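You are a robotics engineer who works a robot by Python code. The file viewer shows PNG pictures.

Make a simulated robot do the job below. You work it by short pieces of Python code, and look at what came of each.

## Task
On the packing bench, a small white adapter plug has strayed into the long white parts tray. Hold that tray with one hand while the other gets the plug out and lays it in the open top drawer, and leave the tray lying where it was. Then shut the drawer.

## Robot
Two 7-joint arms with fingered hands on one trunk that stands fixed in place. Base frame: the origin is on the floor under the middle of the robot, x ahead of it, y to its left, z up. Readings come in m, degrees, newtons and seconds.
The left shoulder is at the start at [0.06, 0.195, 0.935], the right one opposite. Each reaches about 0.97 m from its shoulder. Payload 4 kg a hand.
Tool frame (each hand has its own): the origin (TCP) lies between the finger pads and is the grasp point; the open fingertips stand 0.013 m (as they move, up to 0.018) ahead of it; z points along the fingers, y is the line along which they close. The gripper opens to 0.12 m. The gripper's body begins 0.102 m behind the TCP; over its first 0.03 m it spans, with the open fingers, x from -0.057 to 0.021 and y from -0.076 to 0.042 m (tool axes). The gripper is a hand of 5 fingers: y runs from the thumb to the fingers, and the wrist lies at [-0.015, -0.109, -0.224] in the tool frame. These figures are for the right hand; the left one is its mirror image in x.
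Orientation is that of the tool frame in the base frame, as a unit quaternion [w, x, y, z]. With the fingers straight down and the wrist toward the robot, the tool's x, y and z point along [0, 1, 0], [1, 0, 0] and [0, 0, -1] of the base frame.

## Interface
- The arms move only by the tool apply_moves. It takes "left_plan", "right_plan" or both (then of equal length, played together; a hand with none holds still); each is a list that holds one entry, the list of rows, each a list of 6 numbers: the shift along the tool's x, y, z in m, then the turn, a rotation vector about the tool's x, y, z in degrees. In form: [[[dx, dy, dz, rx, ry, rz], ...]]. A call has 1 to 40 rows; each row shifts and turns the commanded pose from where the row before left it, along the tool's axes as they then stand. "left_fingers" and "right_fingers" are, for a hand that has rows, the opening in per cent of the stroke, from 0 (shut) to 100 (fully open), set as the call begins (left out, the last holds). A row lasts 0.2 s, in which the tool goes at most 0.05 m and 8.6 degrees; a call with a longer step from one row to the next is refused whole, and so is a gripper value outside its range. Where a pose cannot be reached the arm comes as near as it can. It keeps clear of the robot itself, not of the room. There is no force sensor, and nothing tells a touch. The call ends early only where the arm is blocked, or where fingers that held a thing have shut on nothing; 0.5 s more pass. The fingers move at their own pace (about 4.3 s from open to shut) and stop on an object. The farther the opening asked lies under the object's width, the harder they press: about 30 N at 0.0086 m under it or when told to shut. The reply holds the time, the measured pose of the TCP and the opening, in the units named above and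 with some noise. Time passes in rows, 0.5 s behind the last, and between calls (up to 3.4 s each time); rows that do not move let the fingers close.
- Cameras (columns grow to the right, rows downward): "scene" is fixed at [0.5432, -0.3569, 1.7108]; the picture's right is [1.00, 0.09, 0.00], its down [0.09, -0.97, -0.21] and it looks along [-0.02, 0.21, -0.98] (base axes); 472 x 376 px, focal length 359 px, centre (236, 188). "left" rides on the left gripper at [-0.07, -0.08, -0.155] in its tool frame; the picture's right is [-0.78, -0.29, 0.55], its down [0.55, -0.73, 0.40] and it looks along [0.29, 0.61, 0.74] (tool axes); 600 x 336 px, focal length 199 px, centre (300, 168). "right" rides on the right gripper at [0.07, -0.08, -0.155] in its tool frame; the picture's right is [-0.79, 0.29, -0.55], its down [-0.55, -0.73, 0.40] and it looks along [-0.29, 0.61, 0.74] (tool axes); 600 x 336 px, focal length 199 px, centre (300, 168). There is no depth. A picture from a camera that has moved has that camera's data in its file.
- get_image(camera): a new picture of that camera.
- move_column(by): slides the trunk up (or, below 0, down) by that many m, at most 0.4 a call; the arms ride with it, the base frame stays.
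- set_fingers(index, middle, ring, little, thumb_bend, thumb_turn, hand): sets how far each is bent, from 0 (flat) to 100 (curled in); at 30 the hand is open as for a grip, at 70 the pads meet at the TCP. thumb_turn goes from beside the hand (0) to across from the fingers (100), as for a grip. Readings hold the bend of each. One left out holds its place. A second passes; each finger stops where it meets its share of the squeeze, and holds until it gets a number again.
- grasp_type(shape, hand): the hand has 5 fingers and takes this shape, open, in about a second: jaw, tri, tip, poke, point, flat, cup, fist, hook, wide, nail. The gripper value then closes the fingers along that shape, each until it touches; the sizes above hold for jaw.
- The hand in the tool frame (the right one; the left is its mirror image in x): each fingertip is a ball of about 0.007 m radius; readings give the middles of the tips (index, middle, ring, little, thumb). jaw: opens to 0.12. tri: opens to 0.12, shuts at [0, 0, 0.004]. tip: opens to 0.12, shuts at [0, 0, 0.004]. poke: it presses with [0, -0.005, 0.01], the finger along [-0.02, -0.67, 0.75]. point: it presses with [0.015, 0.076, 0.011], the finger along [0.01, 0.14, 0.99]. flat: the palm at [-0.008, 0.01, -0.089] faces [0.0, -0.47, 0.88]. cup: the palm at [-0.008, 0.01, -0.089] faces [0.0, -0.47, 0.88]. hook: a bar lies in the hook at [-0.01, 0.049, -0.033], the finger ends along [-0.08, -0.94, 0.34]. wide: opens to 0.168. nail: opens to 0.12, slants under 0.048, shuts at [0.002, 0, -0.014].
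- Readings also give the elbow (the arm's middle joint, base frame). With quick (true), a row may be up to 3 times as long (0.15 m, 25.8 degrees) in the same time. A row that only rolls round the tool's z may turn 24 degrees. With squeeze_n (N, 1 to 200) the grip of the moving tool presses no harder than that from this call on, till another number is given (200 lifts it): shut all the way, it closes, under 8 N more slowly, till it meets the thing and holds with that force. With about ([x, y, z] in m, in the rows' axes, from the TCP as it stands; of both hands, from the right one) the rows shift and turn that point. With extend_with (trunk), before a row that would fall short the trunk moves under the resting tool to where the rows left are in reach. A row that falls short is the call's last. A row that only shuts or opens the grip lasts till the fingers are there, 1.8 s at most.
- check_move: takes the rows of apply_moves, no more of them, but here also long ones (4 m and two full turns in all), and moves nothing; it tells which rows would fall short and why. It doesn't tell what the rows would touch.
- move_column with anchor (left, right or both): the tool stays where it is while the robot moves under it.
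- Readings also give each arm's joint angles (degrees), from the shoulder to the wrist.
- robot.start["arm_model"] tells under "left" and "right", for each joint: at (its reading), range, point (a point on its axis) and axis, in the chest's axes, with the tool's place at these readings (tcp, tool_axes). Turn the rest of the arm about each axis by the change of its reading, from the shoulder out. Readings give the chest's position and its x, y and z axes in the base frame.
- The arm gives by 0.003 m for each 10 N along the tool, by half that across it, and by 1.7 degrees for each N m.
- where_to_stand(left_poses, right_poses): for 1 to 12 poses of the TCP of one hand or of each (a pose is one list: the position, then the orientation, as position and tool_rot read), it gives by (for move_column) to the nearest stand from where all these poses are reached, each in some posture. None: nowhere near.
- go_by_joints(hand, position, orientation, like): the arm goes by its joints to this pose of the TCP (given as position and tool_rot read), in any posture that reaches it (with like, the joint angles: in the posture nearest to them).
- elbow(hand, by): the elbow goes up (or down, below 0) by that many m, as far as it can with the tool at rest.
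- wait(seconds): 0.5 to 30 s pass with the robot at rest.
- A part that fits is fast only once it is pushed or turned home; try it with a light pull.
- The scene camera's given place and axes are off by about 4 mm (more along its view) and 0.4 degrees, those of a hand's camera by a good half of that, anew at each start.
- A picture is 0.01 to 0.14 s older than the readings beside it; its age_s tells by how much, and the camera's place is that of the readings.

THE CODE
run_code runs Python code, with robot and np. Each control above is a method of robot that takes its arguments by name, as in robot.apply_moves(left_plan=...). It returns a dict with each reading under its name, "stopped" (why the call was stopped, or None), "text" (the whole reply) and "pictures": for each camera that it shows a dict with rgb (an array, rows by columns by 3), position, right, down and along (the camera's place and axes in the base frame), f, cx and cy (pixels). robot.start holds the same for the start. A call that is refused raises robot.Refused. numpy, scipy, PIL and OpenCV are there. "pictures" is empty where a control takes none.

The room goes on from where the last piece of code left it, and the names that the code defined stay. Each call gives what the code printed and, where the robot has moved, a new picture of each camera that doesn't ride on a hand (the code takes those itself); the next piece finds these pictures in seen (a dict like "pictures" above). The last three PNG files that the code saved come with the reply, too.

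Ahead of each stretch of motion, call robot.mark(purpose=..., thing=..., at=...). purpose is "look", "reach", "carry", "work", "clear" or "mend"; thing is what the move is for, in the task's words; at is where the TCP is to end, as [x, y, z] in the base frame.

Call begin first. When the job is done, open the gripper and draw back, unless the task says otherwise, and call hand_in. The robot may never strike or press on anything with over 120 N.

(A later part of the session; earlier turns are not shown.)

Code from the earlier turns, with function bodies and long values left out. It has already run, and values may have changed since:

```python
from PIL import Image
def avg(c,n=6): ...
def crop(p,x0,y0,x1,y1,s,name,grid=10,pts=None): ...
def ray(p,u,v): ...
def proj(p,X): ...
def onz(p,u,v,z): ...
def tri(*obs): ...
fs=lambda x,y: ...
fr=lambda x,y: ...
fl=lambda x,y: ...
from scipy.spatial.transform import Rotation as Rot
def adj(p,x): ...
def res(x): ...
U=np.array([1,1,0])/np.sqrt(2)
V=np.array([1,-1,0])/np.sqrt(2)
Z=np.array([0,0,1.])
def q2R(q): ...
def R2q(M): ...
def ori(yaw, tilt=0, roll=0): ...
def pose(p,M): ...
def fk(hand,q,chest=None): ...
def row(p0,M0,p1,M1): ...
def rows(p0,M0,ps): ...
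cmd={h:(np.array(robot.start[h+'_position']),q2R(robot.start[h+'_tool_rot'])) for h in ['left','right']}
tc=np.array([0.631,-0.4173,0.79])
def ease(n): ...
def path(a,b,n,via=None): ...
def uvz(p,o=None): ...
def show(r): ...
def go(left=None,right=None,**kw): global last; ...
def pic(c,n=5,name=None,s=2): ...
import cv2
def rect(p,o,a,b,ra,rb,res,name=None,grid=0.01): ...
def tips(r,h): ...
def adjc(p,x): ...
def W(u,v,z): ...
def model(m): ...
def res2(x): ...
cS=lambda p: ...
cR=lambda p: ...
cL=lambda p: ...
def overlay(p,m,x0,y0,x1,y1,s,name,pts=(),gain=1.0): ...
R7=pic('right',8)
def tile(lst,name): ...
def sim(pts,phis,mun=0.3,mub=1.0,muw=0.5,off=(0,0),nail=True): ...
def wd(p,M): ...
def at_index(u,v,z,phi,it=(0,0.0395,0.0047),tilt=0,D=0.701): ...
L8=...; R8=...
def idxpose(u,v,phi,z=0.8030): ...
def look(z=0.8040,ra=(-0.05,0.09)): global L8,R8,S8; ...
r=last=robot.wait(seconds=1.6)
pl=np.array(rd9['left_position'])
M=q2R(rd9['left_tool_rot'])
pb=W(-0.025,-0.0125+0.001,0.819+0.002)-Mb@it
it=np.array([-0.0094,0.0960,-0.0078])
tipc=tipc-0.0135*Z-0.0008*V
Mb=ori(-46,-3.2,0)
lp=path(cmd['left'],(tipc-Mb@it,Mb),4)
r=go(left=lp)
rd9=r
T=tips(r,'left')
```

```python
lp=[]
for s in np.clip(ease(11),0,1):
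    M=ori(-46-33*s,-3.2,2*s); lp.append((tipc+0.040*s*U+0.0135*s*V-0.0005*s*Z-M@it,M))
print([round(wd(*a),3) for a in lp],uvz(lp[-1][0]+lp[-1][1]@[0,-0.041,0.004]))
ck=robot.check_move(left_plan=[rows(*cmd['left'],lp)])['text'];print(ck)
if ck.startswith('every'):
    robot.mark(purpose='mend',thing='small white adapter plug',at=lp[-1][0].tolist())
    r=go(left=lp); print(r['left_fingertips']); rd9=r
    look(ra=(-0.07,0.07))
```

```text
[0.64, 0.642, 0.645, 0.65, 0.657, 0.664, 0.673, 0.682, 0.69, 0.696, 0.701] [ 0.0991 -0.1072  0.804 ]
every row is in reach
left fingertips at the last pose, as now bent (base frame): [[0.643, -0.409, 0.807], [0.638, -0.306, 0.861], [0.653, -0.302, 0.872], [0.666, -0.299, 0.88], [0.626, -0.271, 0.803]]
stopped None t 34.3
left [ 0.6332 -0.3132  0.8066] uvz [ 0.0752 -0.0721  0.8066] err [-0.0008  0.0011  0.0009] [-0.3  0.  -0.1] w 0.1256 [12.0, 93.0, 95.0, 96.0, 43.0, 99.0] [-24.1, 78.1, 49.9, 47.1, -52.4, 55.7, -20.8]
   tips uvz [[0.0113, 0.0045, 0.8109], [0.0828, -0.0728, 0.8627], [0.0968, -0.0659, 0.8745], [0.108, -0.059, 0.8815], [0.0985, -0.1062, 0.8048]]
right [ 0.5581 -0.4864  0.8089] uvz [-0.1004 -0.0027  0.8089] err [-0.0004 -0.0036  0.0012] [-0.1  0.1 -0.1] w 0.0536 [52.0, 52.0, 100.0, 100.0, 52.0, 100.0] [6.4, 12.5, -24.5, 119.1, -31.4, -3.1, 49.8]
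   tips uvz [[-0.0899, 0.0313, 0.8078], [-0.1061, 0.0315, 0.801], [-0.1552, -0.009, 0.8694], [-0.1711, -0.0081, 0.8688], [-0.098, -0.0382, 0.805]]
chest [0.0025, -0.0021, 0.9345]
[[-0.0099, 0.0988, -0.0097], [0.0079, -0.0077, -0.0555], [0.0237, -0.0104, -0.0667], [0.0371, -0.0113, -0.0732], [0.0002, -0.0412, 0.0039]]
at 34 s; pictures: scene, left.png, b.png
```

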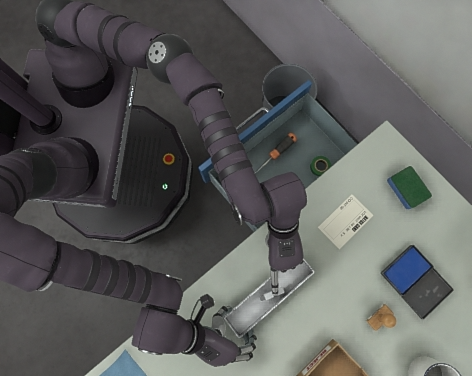

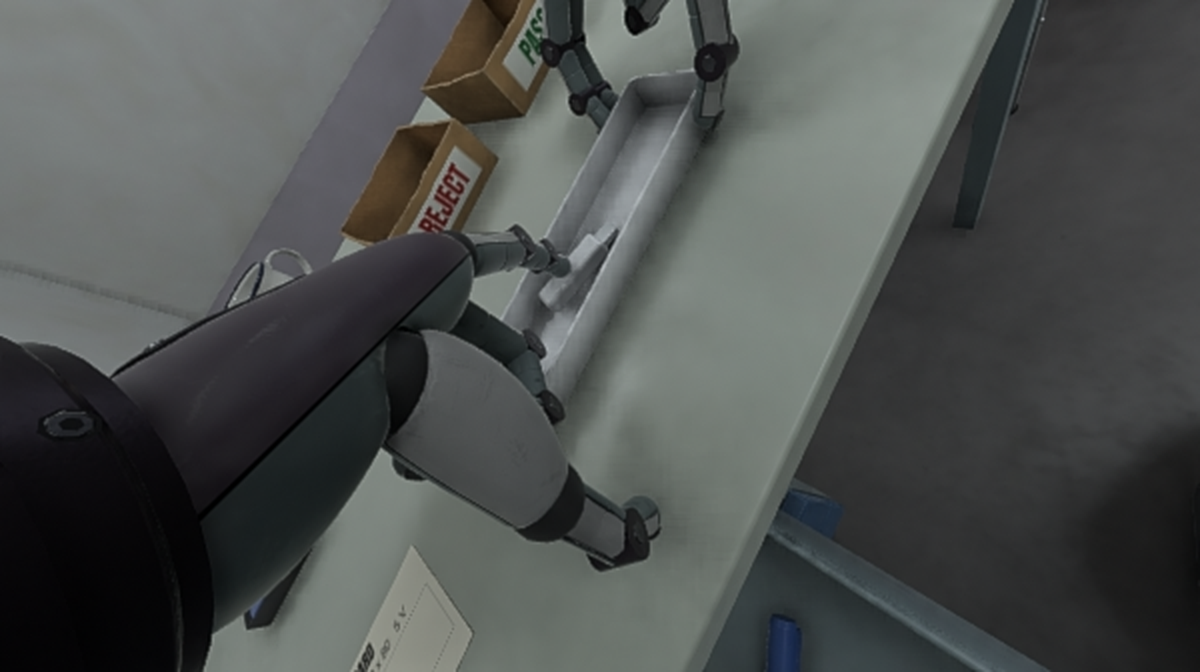

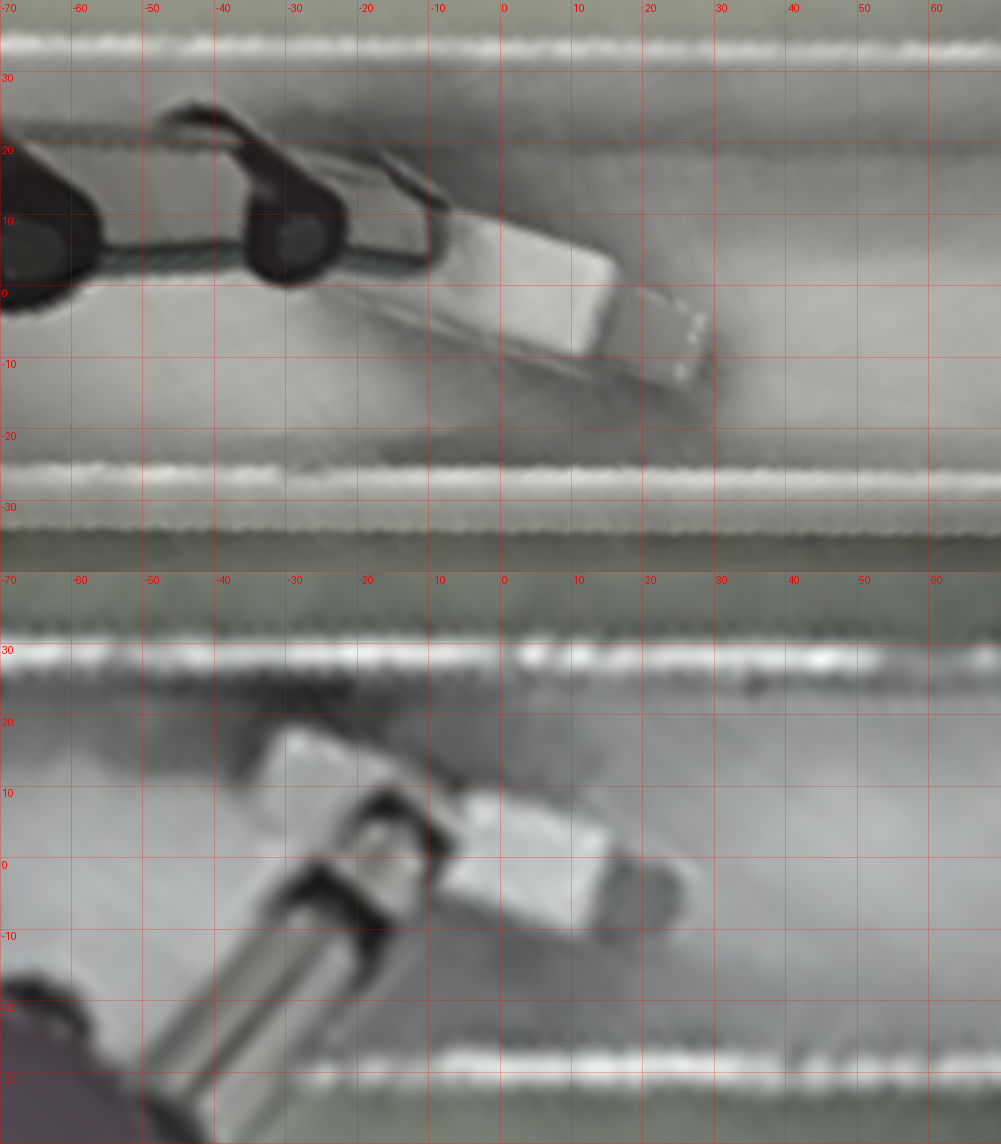

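```python
it2=np.array([-0.0094,0.0965,-0.0080])
def tp(u,v,z,tilt,roll,yaw=-79):
    M=ori(yaw,tilt,roll); return (W(u+0.0005,v-0.0005,z-0.0008)-M@it2,M)
print(uvz(cmd['left'][0]+cmd['left'][1]@it2))
lp=[tp(0.0135,0.002,0.8130,-3.5,3),tp(0.011,0.003,0.8160,-4,4.5),tp(0.002,0.008,0.8165,-4.5,6.5),tp(-0.008,0.0125,0.8150,-5,8),tp(-0.0135,0.0142,0.8110,-5,8.5),tp(-0.0142,0.0142,0.8060,-5,8.5),
    tp(-0.0135,0.012,0.8045,-5,8.5),tp(-0.0115,0.008,0.8048,-5,8.5),tp(-0.0095,0.004,0.8052,-5,8.5),tp(-0.0080,0.001,0.8055,-5,8.5),tp(-0.0072,-0.0006,0.8055,-5,8.5)]
print([round(wd(*a),3) for a in lp],[uvz(p+M@[0,-0.041,0.004])[2] for p,M in lp])
ck=robot.check_move(left_plan=[rows(*cmd['left'],lp)])['text'];print(ck)
if ck.startswith('every') and max(wd(*a) for a in lp)<0.708:
    robot.mark(purpose='mend',thing='small white adapter plug',at=lp[-1][0].tolist())
    r=go(left=lp); print(r['left_fingertips']); rd9=r
    look(ra=(-0.07,0.07))
```

```text
[0.0138 0.0016 0.808 ]
[0.7, 0.699, 0.7, 0.701, 0.701, 0.7, 0.697, 0.694, 0.69, 0.687, 0.686] [np.float64(0.8091), np.float64(0.8136), np.float64(0.8157), np.float64(0.8156), np.float64(0.8117), np.float64(0.8067), np.float64(0.8052), np.float64(0.8055), np.float64(0.8059), np.float64(0.8062), np.float64(0.8062)]
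every row is in reach
left fingertips at the last pose, as now bent (base frame): [[0.625, -0.424, 0.805], [0.617, -0.321, 0.863], [0.63, -0.318, 0.875], [0.642, -0.315, 0.884], [0.61, -0.284, 0.805]]
stopped None t 37.4
left [ 0.6173 -0.3253  0.8061] uvz [ 0.0554 -0.0747  0.8061] err [-0.0007  0.0007 -0.0005] [-0.1  0.1  0.1] w 0.1241 [13.0, 93.0, 95.0, 96.0, 43.0, 99.0] [-25.6, 74.6, 44.9, 56.8, -58.2, 50.3, -13.0]
   tips uvz [[-0.0094, 0.0002, 0.8049], [0.0566, -0.0773, 0.8626], [0.069, -0.0708, 0.8762], [0.0793, -0.064, 0.8847], [0.0792, -0.1085, 0.8059]]
right [ 0.558  -0.4864  0.8088] uvz [-0.1005 -0.0028  0.8088] err [-0.0005 -0.0037  0.0011] [-0.1  0.1 -0.1] w 0.0536 [52.0, 52.0, 100.0, 100.0, 52.0, 100.0] [6.5, 12.5, -24.5, 119.1, -31.4, -3.2, 49.8]
   tips uvz [[-0.09, 0.0312, 0.8077], [-0.1061, 0.0315, 0.8009], [-0.1553, -0.0091, 0.8693], [-0.1712, -0.0082, 0.8687], [-0.0973, -0.0394, 0.8055]]
chest [0.0025, -0.0023, 0.9349]
[[-0.0103, 0.0981, -0.0089], [0.0079, -0.0077, -0.0555], [0.0237, -0.0104, -0.0667], [0.0371, -0.0113, -0.0732], [0.0002, -0.0412, 0.0039]]
at 37 s; pictures: scene, left.png, b.png
```

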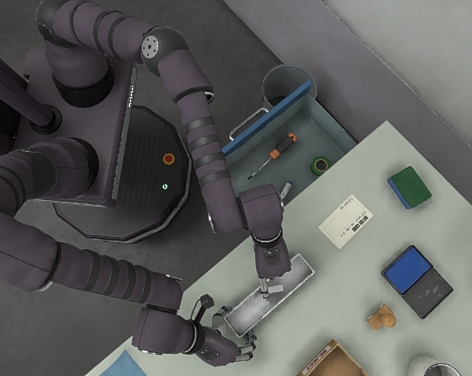

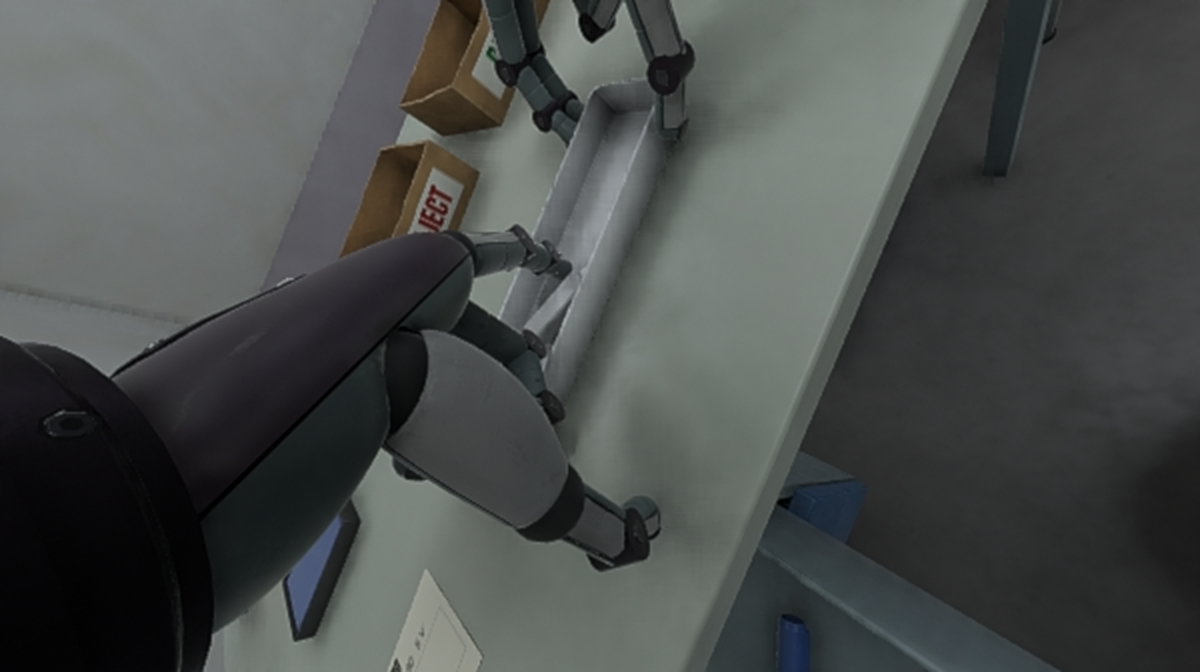

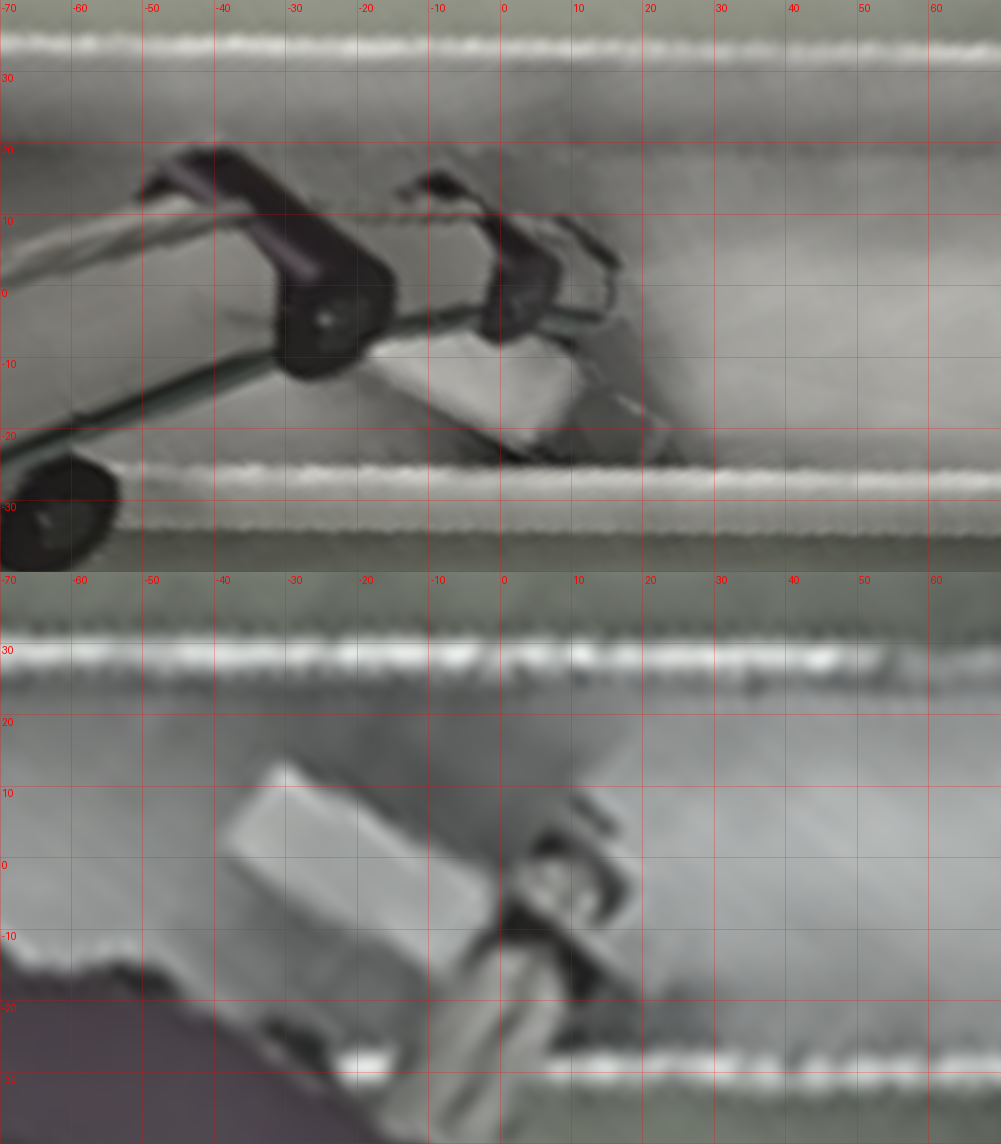

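```python
PC=np.array([0.0137,-0.0046]); TH=np.radians(29.3); ZT=0.8035; ZR=0.8145; VN,VF=-0.0284,0.0255
B3=np.c_[U,V,Z]
def fingers(yt):
    ti=np.array([0,yt,0.0045]); tt=np.array([0.0004,-yt,0.0036]); s=np.linspace(0,1,8)[:,None]
    seg=lambda a,b:a+(b-a)*s
    di,pi_=ti+[-0.001,0.0137,-0.016],ti+[-0.0045,0.023,-0.045]; ip,mc=tt+[0,-0.0105,-0.0205],tt+[-0.002,-0.018,-0.058]
    I=np.vstack([seg(ti,di),seg(di,pi_)]+[ti+[g*0.006,a,b] for g in(1,-1) for a,b in[(0.0082,0.004),(0.0004,0.0095)]])
    Tm=np.vstack([seg(tt,ip),seg(ip,mc)]+[tt+[g*0.006,a,b] for g in(1,-1) for a,b in[(-0.009,0.002),(-0.0027,0.009)]])
    return I,np.r_[np.full(16,0.007),np.zeros(4)],Tm,np.r_[np.linspace(0.0073,0.008,8),np.full(8,0.008),np.zeros(4)]
def wallc(X,r):
    h=np.maximum(0,X[:,2]-ZR)
    dn=np.where(h>0,np.hypot(np.maximum(0,X[:,1]-VN),h),X[:,1]-VN); df=np.where(h>0,np.hypot(np.maximum(0,VF-X[:,1]),h),VF-X[:,1])
    return (np.minimum(dn,df)-r).min()
def grasp(s,n,phi,yt,tilt=2,zc=0.802):
    a=np.array([np.cos(TH),np.sin(TH)]);nn=np.array([-a[1],a[0]]); c=PC+s*a+n*nn
    p,M,ro=at_index(c[0],c[1],zc,phi,it=(0,0,0.004),tilt=tilt,D=0.702)
    I,ri,Tm,rt=fingers(yt); f=lambda X:(p+X@M.T-tc*[1,1,0])@B3
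    I,Tm=f(I),f(Tm); sn=lambda x:((x[:2]-PC)@a,(x[:2]-PC)@nn)
    return p,M,ro,wallc(I,ri),wallc(Tm,rt),sn(I[0]),sn(Tm[0])
for phi in [44,48,52,56,60]:
    yt=0.0172/np.cos(np.radians(phi)-TH)
    for s in [0.004,0.008,0.012]:
        g=grasp(s,0,phi,yt); print(phi,s,'open',round(2*yt-0.015,4),'roll',g[2],'wall',np.round(np.array(g[3:5])*1000,1),'idx',np.round(np.array(g[5])*1000,1),'th',np.round(np.array(g[6])*1000,1))
```

```text
44 0.004 open 0.0206 roll 22.5 wall [ 3.9 -4.3] idx [-0.3 17.3] th [  8.7 -17.2]
44 0.008 open 0.0206 roll 23.25 wall [ 2.1 -3.2] idx [ 3.7 17.3] th [ 12.7 -17.2]
44 0.012 open 0.0206 roll 24.0 wall [ 0.3 -1.8] idx [ 7.7 17.3] th [ 16.7 -17.2]
48 0.004 open 0.0213 roll 23.25 wall [ 5.1 -4. ] idx [-1.6 17.3] th [ 10.  -17.1]
48 0.008 open 0.0213 roll 24.0 wall [ 3.1 -2.8] idx [ 2.4 17.3] th [ 14.  -17.1]
48 0.012 open 0.0213 roll 24.75 wall [ 1.1 -1.4] idx [ 6.4 17.3] th [ 18.  -17.1]
52 0.004 open 0.0223 roll 24.25 wall [ 5.8 -3.7] idx [-3.  17.3] th [ 11.4 -17.1]
52 0.008 open 0.0223 roll 25.0 wall [ 3.9 -2.4] idx [ 1.  17.3] th [ 15.4 -17.1]
52 0.012 open 0.0223 roll 25.75 wall [ 1.9 -0.9] idx [ 5.  17.3] th [ 19.4 -17.1]
56 0.004 open 0.0235 roll 25.5 wall [ 6.7 -3.3] idx [-4.5 17.3] th [ 12.8 -17.1]
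56 0.008 open 0.0235 roll 26.25 wall [ 4.7 -1.9] idx [-0.5 17.3] th [ 16.8 -17.1]
56 0.012 open 0.0235 roll 26.75 wall [ 2.7 -0.6] idx [ 3.5 17.3] th [ 20.8 -17.1]
60 0.004 open 0.025 roll 26.75 wall [ 7.6 -2.8] idx [-6.  17.3] th [ 14.4 -17.1]
60 0.008 open 0.025 roll 27.5 wall [ 5.7 -1.4] idx [-2.  17.3] th [ 18.4 -17.1]
60 0.012 open 0.025 roll 28.0 wall [ 3.7 -0.2] idx [ 2.  17.3] th [ 22.4 -17.1]
at 37 s; pictures: none, as the robot has not moved
```

```python
g=grasp(0.010,-0.001,54,0.019,zc=0.826); ppre,Mg=g[0],g[1]; print(g[2:],uvz(ppre))
robot.mark(purpose='mend',thing='small white adapter plug',at=ppre.tolist())
r=go(left=[tp(-0.0085,0.002,0.811,-5,9),tp(-0.009,0.004,0.823,-4.5,10),tp(-0.010,0.007,0.834,-4,11)])
lp=path(cmd['left'],(ppre,Mg),14,via=[ppre+0.012*Z-0.02*V])
print([round(wd(*a),3) for a in lp],[uvz(p+M@[0,-0.03,0.004])[2] for p,M in lp])
r=go(left=lp,left_fingers=19,squeeze_n=8); print(r['left_fingertips'])
look(z=0.8035,ra=(-0.07,0.07))
Image.fromarray(R8['rgb']).resize((1200,672),Image.LANCZOS).save('right.png')
```

```text
(np.float64(26.5), np.float64(0.008858176875586488), np.float64(0.010350329088227934), (np.float64(0.002261523721306743), np.float64(0.01635855333458815)), (np.float64(0.01810553349873894), np.float64(-0.018193144178773567))) [ 0.022  -0.0021  0.8296]
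stopped None t 38.7
left [ 0.6224 -0.3326  0.8338] uvz [ 0.0538 -0.066   0.8338] err [ 0.0003  0.0017 -0.0001] [-0.1  0.1 -0.2] w 0.1241 [13.0, 93.0, 95.0, 96.0, 43.0, 99.0] [-27.3, 73.1, 44.4, 55.8, -58.9, 50.3, -12.9]
   tips uvz [[-0.0107, 0.0092, 0.8339], [0.0535, -0.0708, 0.8902], [0.0656, -0.0649, 0.9044], [0.0756, -0.0585, 0.9134], [0.0776, -0.0998, 0.8328]]
right [ 0.558  -0.4865  0.8088] uvz [-0.1006 -0.0027  0.8088] err [-0.0006 -0.0036  0.0011] [-0.1  0.1 -0.1] w 0.0536 [52.0, 52.0, 100.0, 100.0, 52.0, 100.0] [6.4, 12.5, -24.5, 119.1, -31.4, -3.2, 49.8]
   tips uvz [[-0.0901, 0.0313, 0.8077], [-0.1062, 0.0315, 0.8009], [-0.1553, -0.009, 0.8693], [-0.1713, -0.0081, 0.8687], [-0.0974, -0.0393, 0.8055]]
chest [0.0025, -0.0022, 0.9349]
[0.689, 0.691, 0.693, 0.695, 0.697, 0.698, 0.7, 0.701, 0.702, 0.702, 0.702, 0.702, 0.702, 0.702] [np.float64(0.8324), np.float64(0.8329), np.float64(0.8333), np.float64(0.8336), np.float64(0.8337), np.float64(0.8335), np.float64(0.833), np.float64(0.8322), np.float64(0.8311), np.float64(0.8298), np.float64(0.8284), np.float64(0.827), np.float64(0.8258), np.float64(0.825)]
stopped None t 42.3
left [ 0.6459 -0.3991  0.8288] uvz [ 0.0234 -0.0023  0.8288] err [ 0.0014 -0.0002 -0.0008] [ 0.2 -0.   0. ] w 0.0213 [62.0, 93.0, 95.0, 96.0, 62.0, 100.0] [-28.9, 81.0, 50.9, 47.8, -62.1, 41.6, -39.6]
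   tips uvz [[0.0092, 0.0104, 0.8253], [0.0206, -0.0221, 0.8817], [0.0286, -0.0166, 0.8987], [0.035, -0.01, 0.9105], [0.0392, -0.0119, 0.8254]]
right [ 0.5609 -0.4866  0.8085] uvz [-0.0986 -0.0006  0.8085] err [ 0.0014 -0.0015  0.0008] [-0.1  0.1 -0.1] w 0.0536 [52.0, 52.0, 100.0, 100.0, 52.0, 100.0] [6.3, 12.5, -24.6, 119.1, -31.3, -3.2, 49.8]
   tips uvz [[-0.0881, 0.0334, 0.8074], [-0.1042, 0.0337, 0.8006], [-0.1534, -0.0069, 0.869], [-0.1693, -0.006, 0.8684], [-0.0961, -0.0363, 0.8055]]
chest [0.0025, -0.0024, 0.9349]
[[-0.0001, 0.0188, 0.0045], [0.0079, -0.0077, -0.0555], [0.0237, -0.0104, -0.0667], [0.0371, -0.0113, -0.0732], [0.0002, -0.0185, 0.0032]]
at 42 s; pictures: scene, left.png, b.png, right.png
```

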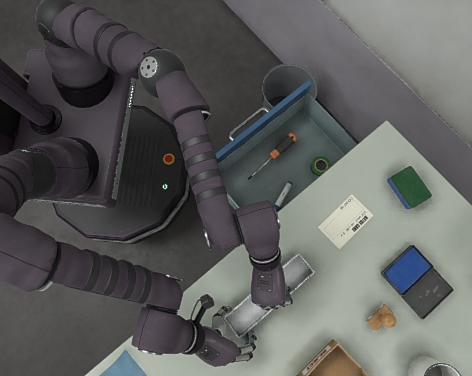

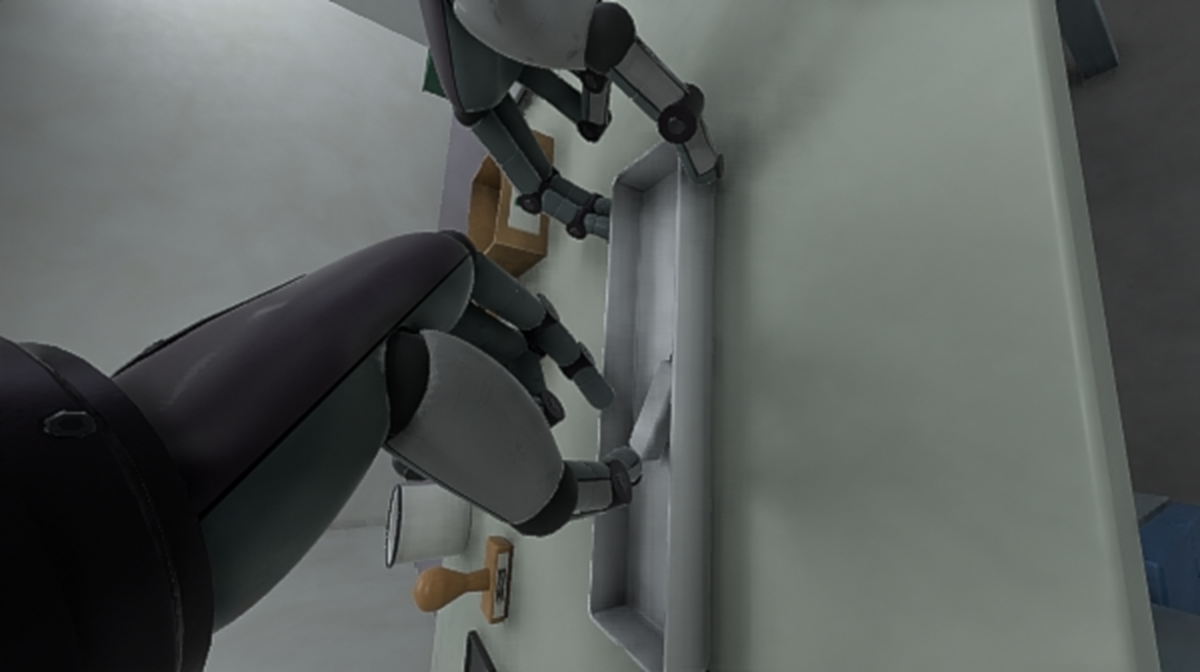

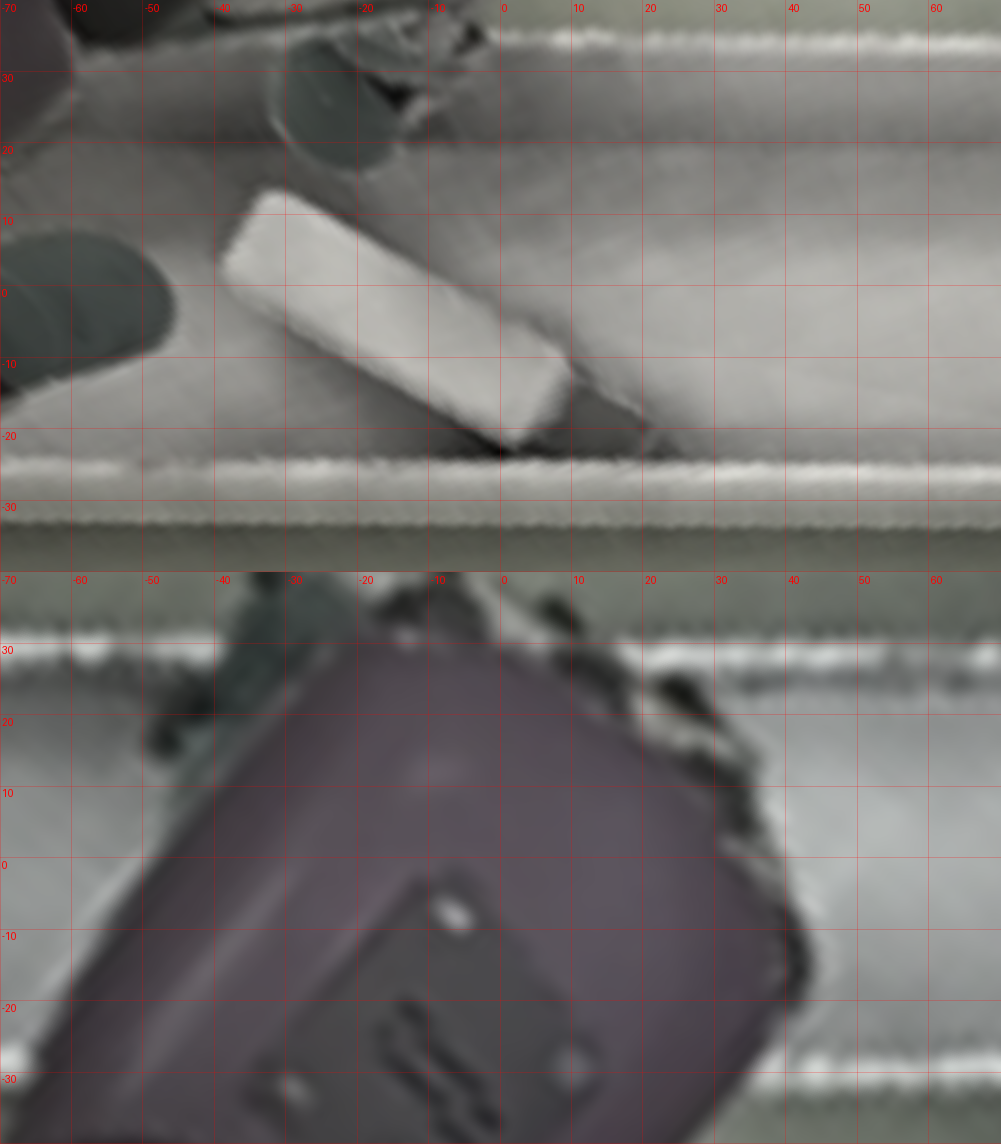

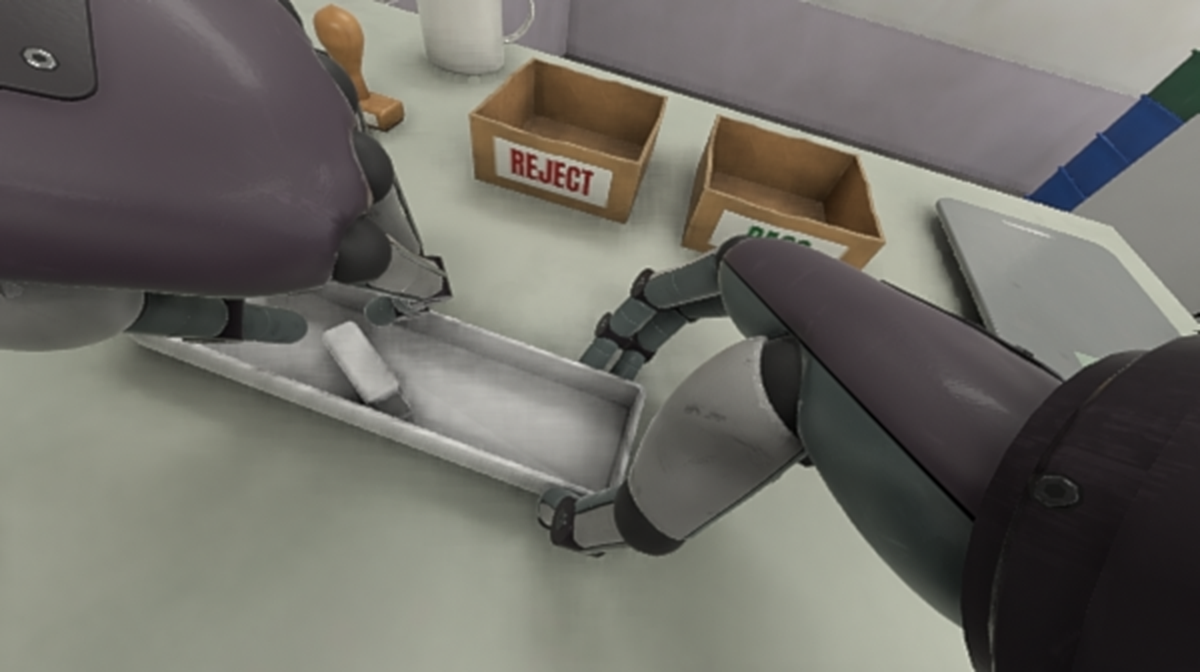

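```python
def shift(a,b,box):
    f=lambda p:cv2.cvtColor(p['rgb'],cv2.COLOR_RGB2GRAY)[box[1]:box[3],box[0]:box[2]].astype(np.float32)
    w=np.eye(2,3,dtype=np.float32); cc_,w=cv2.findTransformECC(f(a),f(b),w,cv2.MOTION_TRANSLATION); return w[:,2].round(2)
print('bg shift px',shift(R7,R8,(230,25,340,115)),'tray shift',shift(R7,R8,(270,165,325,215)))
print(R7['position'],R8['position'],[robot.get_image(camera='right')['pictures']['right']['position'] for i in range(2)])
pl=np.array(last['left_position']);M=q2R(last['left_tool_rot']); print('left cam from reading',pl+M@[-0.07,-0.08,-0.155],'from picture',L8['position'])
T=tips(last,'left')
overlay(cR(R8),None,110,130,230,220,9,'a.png',T,1.3)
overlay(cL(L8),None,270,165,365,260,10,'c.png',T,1.6)
```

```text
bg shift px [-0.16  0.04] tray shift [0.07 0.13]
[ 0.501  -0.4318  0.9798] [ 0.5018 -0.4324  0.9798] [array([ 0.5018, -0.4324,  0.9798]), array([ 0.5018, -0.4324,  0.9798])]
left cam from reading [ 0.5287 -0.2964  0.9338] from picture [ 0.5284 -0.2963  0.9328]
at 42 s; pictures: a.png, c.png
```

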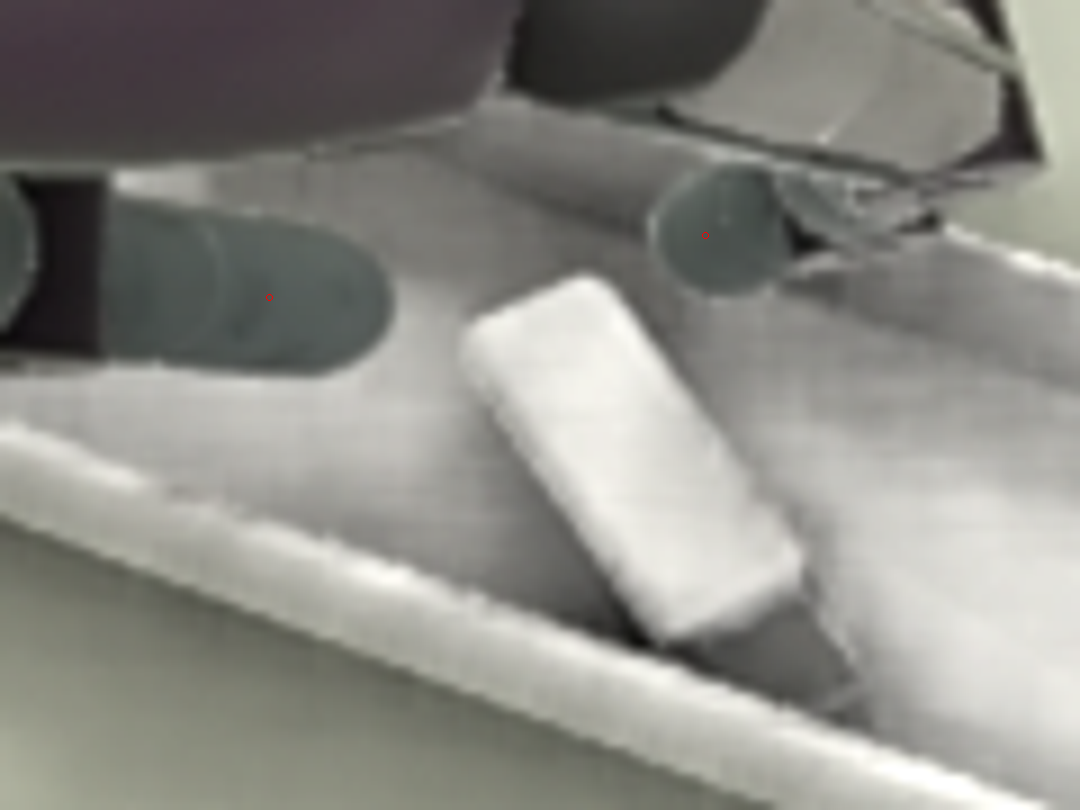

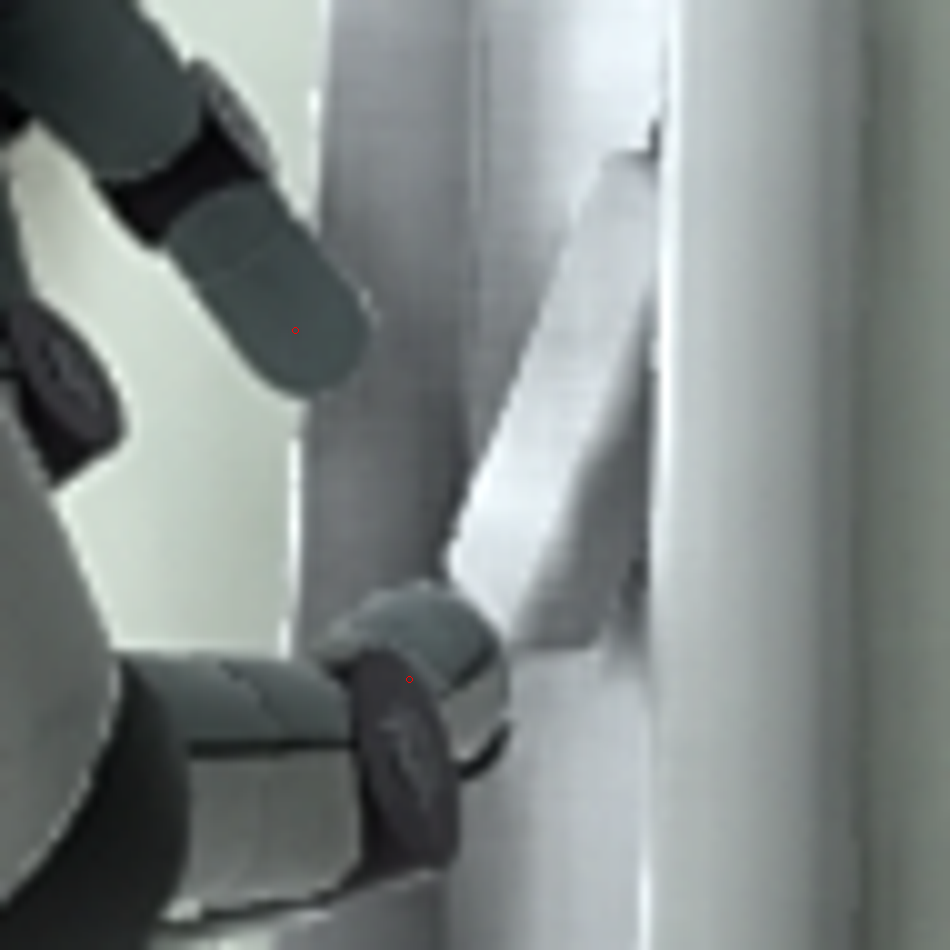

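```python
def fixR(p):
    q=dict(R7); q['rgb']=p['rgb']; return cR(q)
for k,a,b in [('idx',(110+718/9,130+231/9),(300.8,198.2)),('th',(110+298/9,130+302/9),(312.5,232)),('plug far corner',(110+592/9,130+270/9),(314,222))]:
    X,e=tri((fixR(R8),*a),(cL(L8),*b)); print(k,uvz(X),e)
def gp(s,n,z): 
    g=grasp(s,n,54,0.0187,zc=z); c=g[0]+g[1]@[0,0,0.004]; print(np.round(np.array(g[3:5])*1000,1),np.round(np.array(g[5:])*1000,1).tolist()); return (c-Mg@[0,0,0.004],Mg)
lp=[gp(0.010,-0.001,0.821),gp(0.010,-0.0005,0.814),gp(0.0095,0.0,0.8085),gp(0.009,0.0015,0.8045),gp(0.008,0.0038,0.8022),gp(0.0075,0.0048,0.8014)]
robot.mark(purpose='mend',thing='small white adapter plug',at=lp[-1][0].tolist())
r=go(left=lp); print(r['left_fingertips'])
def look2():
    global R8,L8
    R8=pic('right',6);L8=pic('left',5); T=tips(last,'left')
    overlay(fixR(R8),None,110,135,230,225,9,'a.png',T,1.3)
    rect(fixR(R8),W(0,0,0.8030),-U,V,(-0.07,0.05),(-0.04,0.04),0.00012,'b.png')
    overlay(cL(L8),None,270,160,365,260,10,'c.png',T,1.6)
look2()
```

```text
idx [0.0094 0.0115 0.8234] [0.0002, 0.0002]
th [ 0.0385 -0.0111  0.8232] [0.0001, 0.0001]
plug far corner [0.0327 0.0134 0.8038] [0.0005, 0.0005]
[6.9 8.3] [[2.4, 16.1], [18.0, -17.9]]
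[3.8 5.8] [[2.4, 16.6], [18.0, -17.4]]
[3.7 2.5] [[1.9, 17.1], [17.5, -16.9]]
[2.6 0.7] [[1.4, 18.6], [17.0, -15.4]]
[1.1 0.3] [[0.4, 20.9], [16.0, -13.1]]
[0.4 0.3] [[-0.1, 21.9], [15.5, -12.1]]
stopped None t 44.0
left [ 0.6448 -0.4064  0.807 ] uvz [0.0175 0.0021 0.807 ] err [0.0005 0.0003 0.002 ] [0.5 0.2 0.1] w 0.0222 [62.0, 93.0, 95.0, 96.0, 62.0, 100.0] [-29.5, 83.0, 49.7, 46.9, -62.6, 39.9, -39.4]
   tips uvz [[0.004, 0.0147, 0.8026], [0.0143, -0.0178, 0.8599], [0.0222, -0.0123, 0.8769], [0.0285, -0.0057, 0.8887], [0.0354, -0.0066, 0.803]]
right [ 0.5609 -0.4866  0.8085] uvz [-0.0986 -0.0006  0.8085] err [ 0.0014 -0.0015  0.0008] [-0.1  0.2  0.2] w 0.0536 [52.0, 52.0, 100.0, 100.0, 52.0, 100.0] [6.4, 12.6, -24.6, 119.0, -31.3, -3.2, 49.8]
   tips uvz [[-0.0882, 0.0335, 0.8074], [-0.1043, 0.0336, 0.8006], [-0.1535, -0.007, 0.8688], [-0.1695, -0.0061, 0.8682], [-0.0974, -0.0369, 0.8046]]
chest [0.0022, -0.0021, 0.935]
[[-0.0002, 0.0182, 0.0054], [0.0079, -0.0077, -0.0555], [0.0237, -0.0104, -0.0667], [0.0371, -0.0113, -0.0732], [0.0016, -0.0197, 0.0047]]
at 44 s; pictures: scene, a.png, b.png, c.png
```

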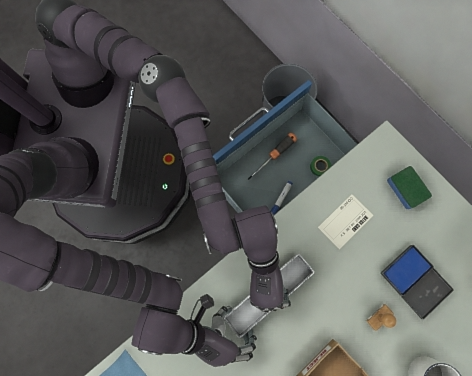

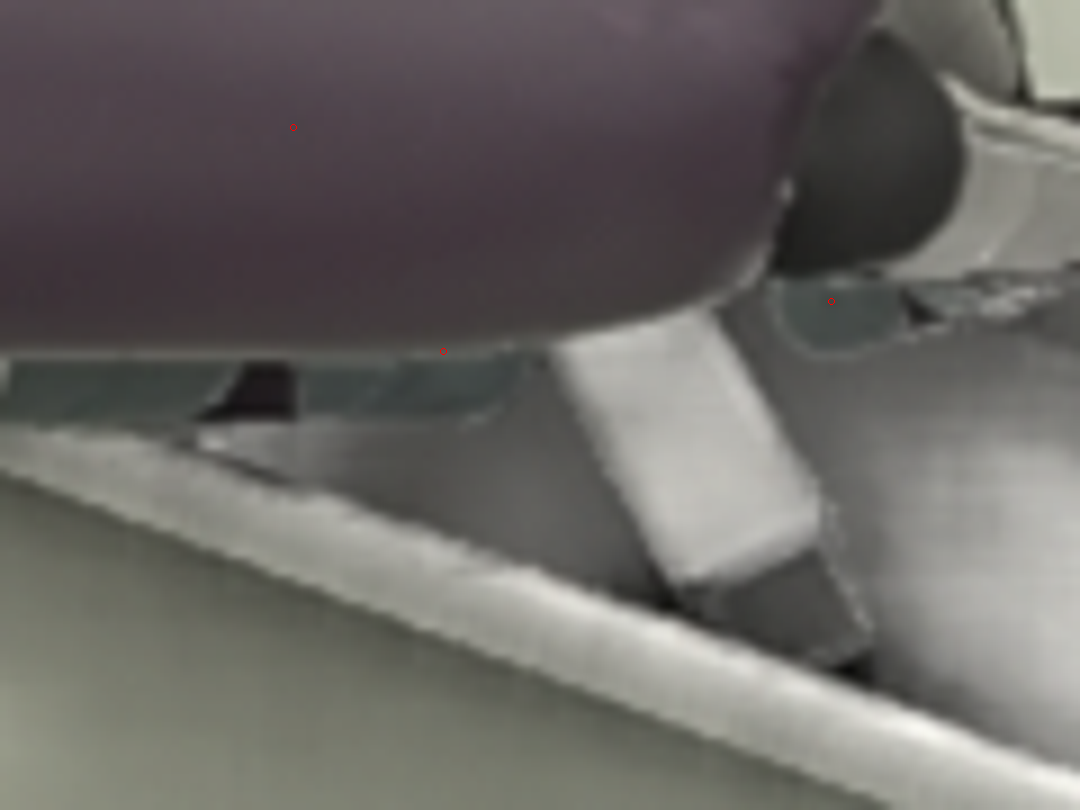

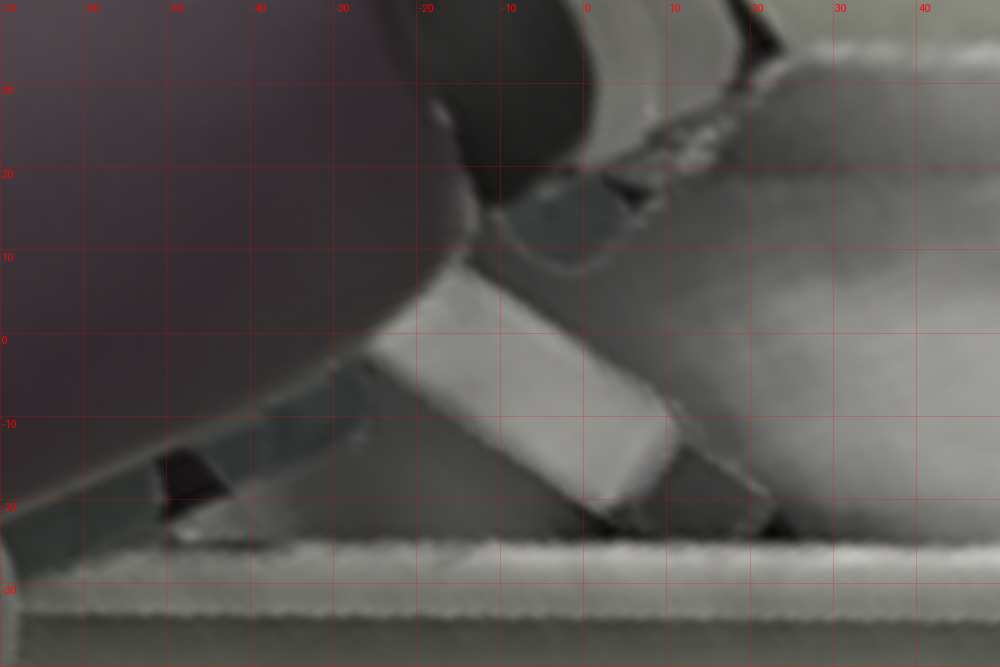

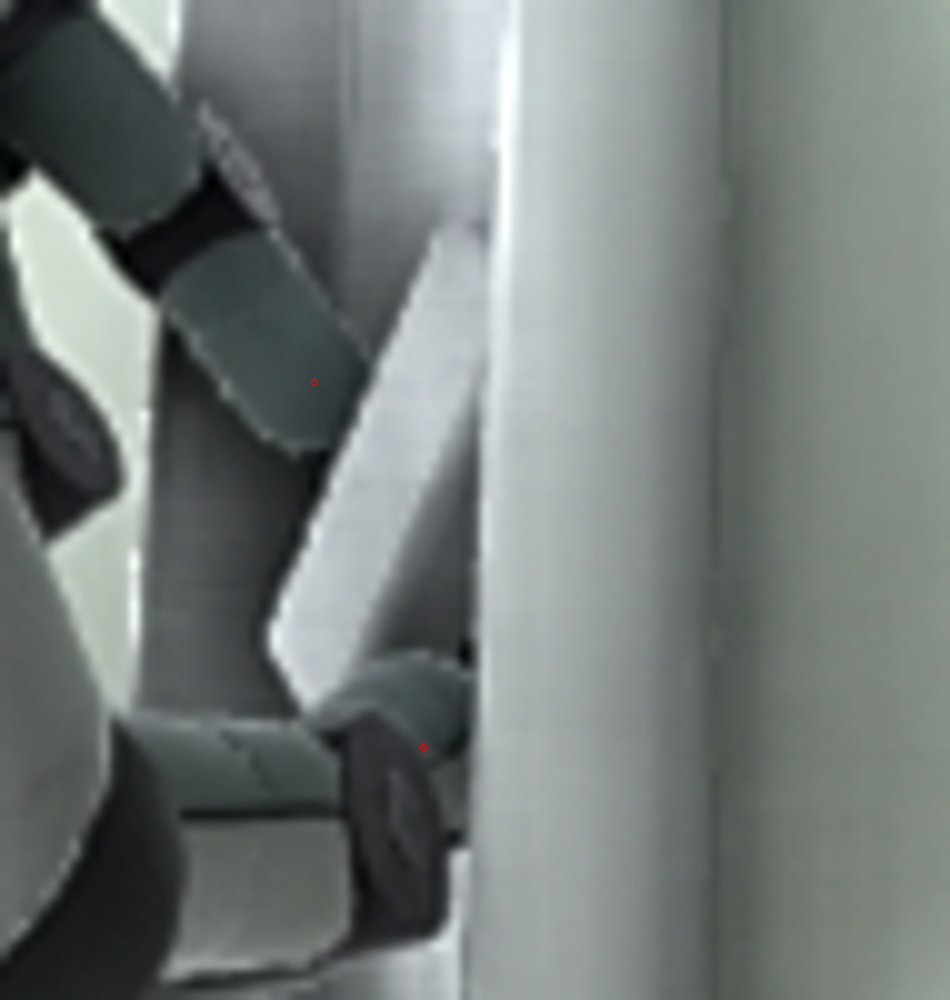

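```python
c=cmd['left'][0]+Mg@[0,0,0.004]-0.001*(0.8*U+0.6*V)
Mg2=Rot.from_rotvec([0,0,np.radians(2)]).as_matrix()@Mg@Rot.from_rotvec([0,np.radians(-0.5),0]).as_matrix()
pgc=c-Mg2@[0,0,0.004]
robot.mark(purpose='mend',thing='small white adapter plug',at=pgc.tolist())
r=go(left=[(pgc,Mg2)]*5,left_fingers=0,squeeze_n=6); print(r['left_fingertips'])
look2(); Lg=L8
```

```text
stopped None t 45.7
left [ 0.6446 -0.4066  0.8066] uvz [0.0172 0.0021 0.8066] err [0.0011 0.0009 0.0016] [ 0.3  0.2 -0.2] w 0.0143 [66.0, 99.0, 100.0, 100.0, 65.0, 100.0] [-30.0, 82.4, 47.9, 47.5, -63.0, 39.0, -35.7]
   tips uvz [[0.0092, 0.0117, 0.803], [0.0107, -0.0213, 0.8697], [0.0179, -0.0137, 0.8849], [0.0241, -0.0068, 0.8957], [0.0307, -0.0047, 0.8041]]
right [ 0.5608 -0.4866  0.8085] uvz [-0.0986 -0.0006  0.8085] err [ 0.0014 -0.0015  0.0008] [-0.1  0.2  0.2] w 0.0536 [52.0, 52.0, 100.0, 100.0, 52.0, 100.0] [6.3, 12.6, -24.7, 119.1, -31.3, -3.2, 49.8]
   tips uvz [[-0.0883, 0.0334, 0.8074], [-0.1044, 0.0335, 0.8006], [-0.1536, -0.007, 0.8688], [-0.1695, -0.0062, 0.8682], [-0.0975, -0.0369, 0.8046]]
chest [0.0023, -0.0023, 0.9349]
[[0.0006, 0.0121, 0.0048], [0.0079, -0.0073, -0.0667], [0.024, -0.0078, -0.0758], [0.037, -0.008, -0.0814], [0.0019, -0.0149, 0.0032]]
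at 46 s; pictures: scene, a.png, b.png, c.png
```

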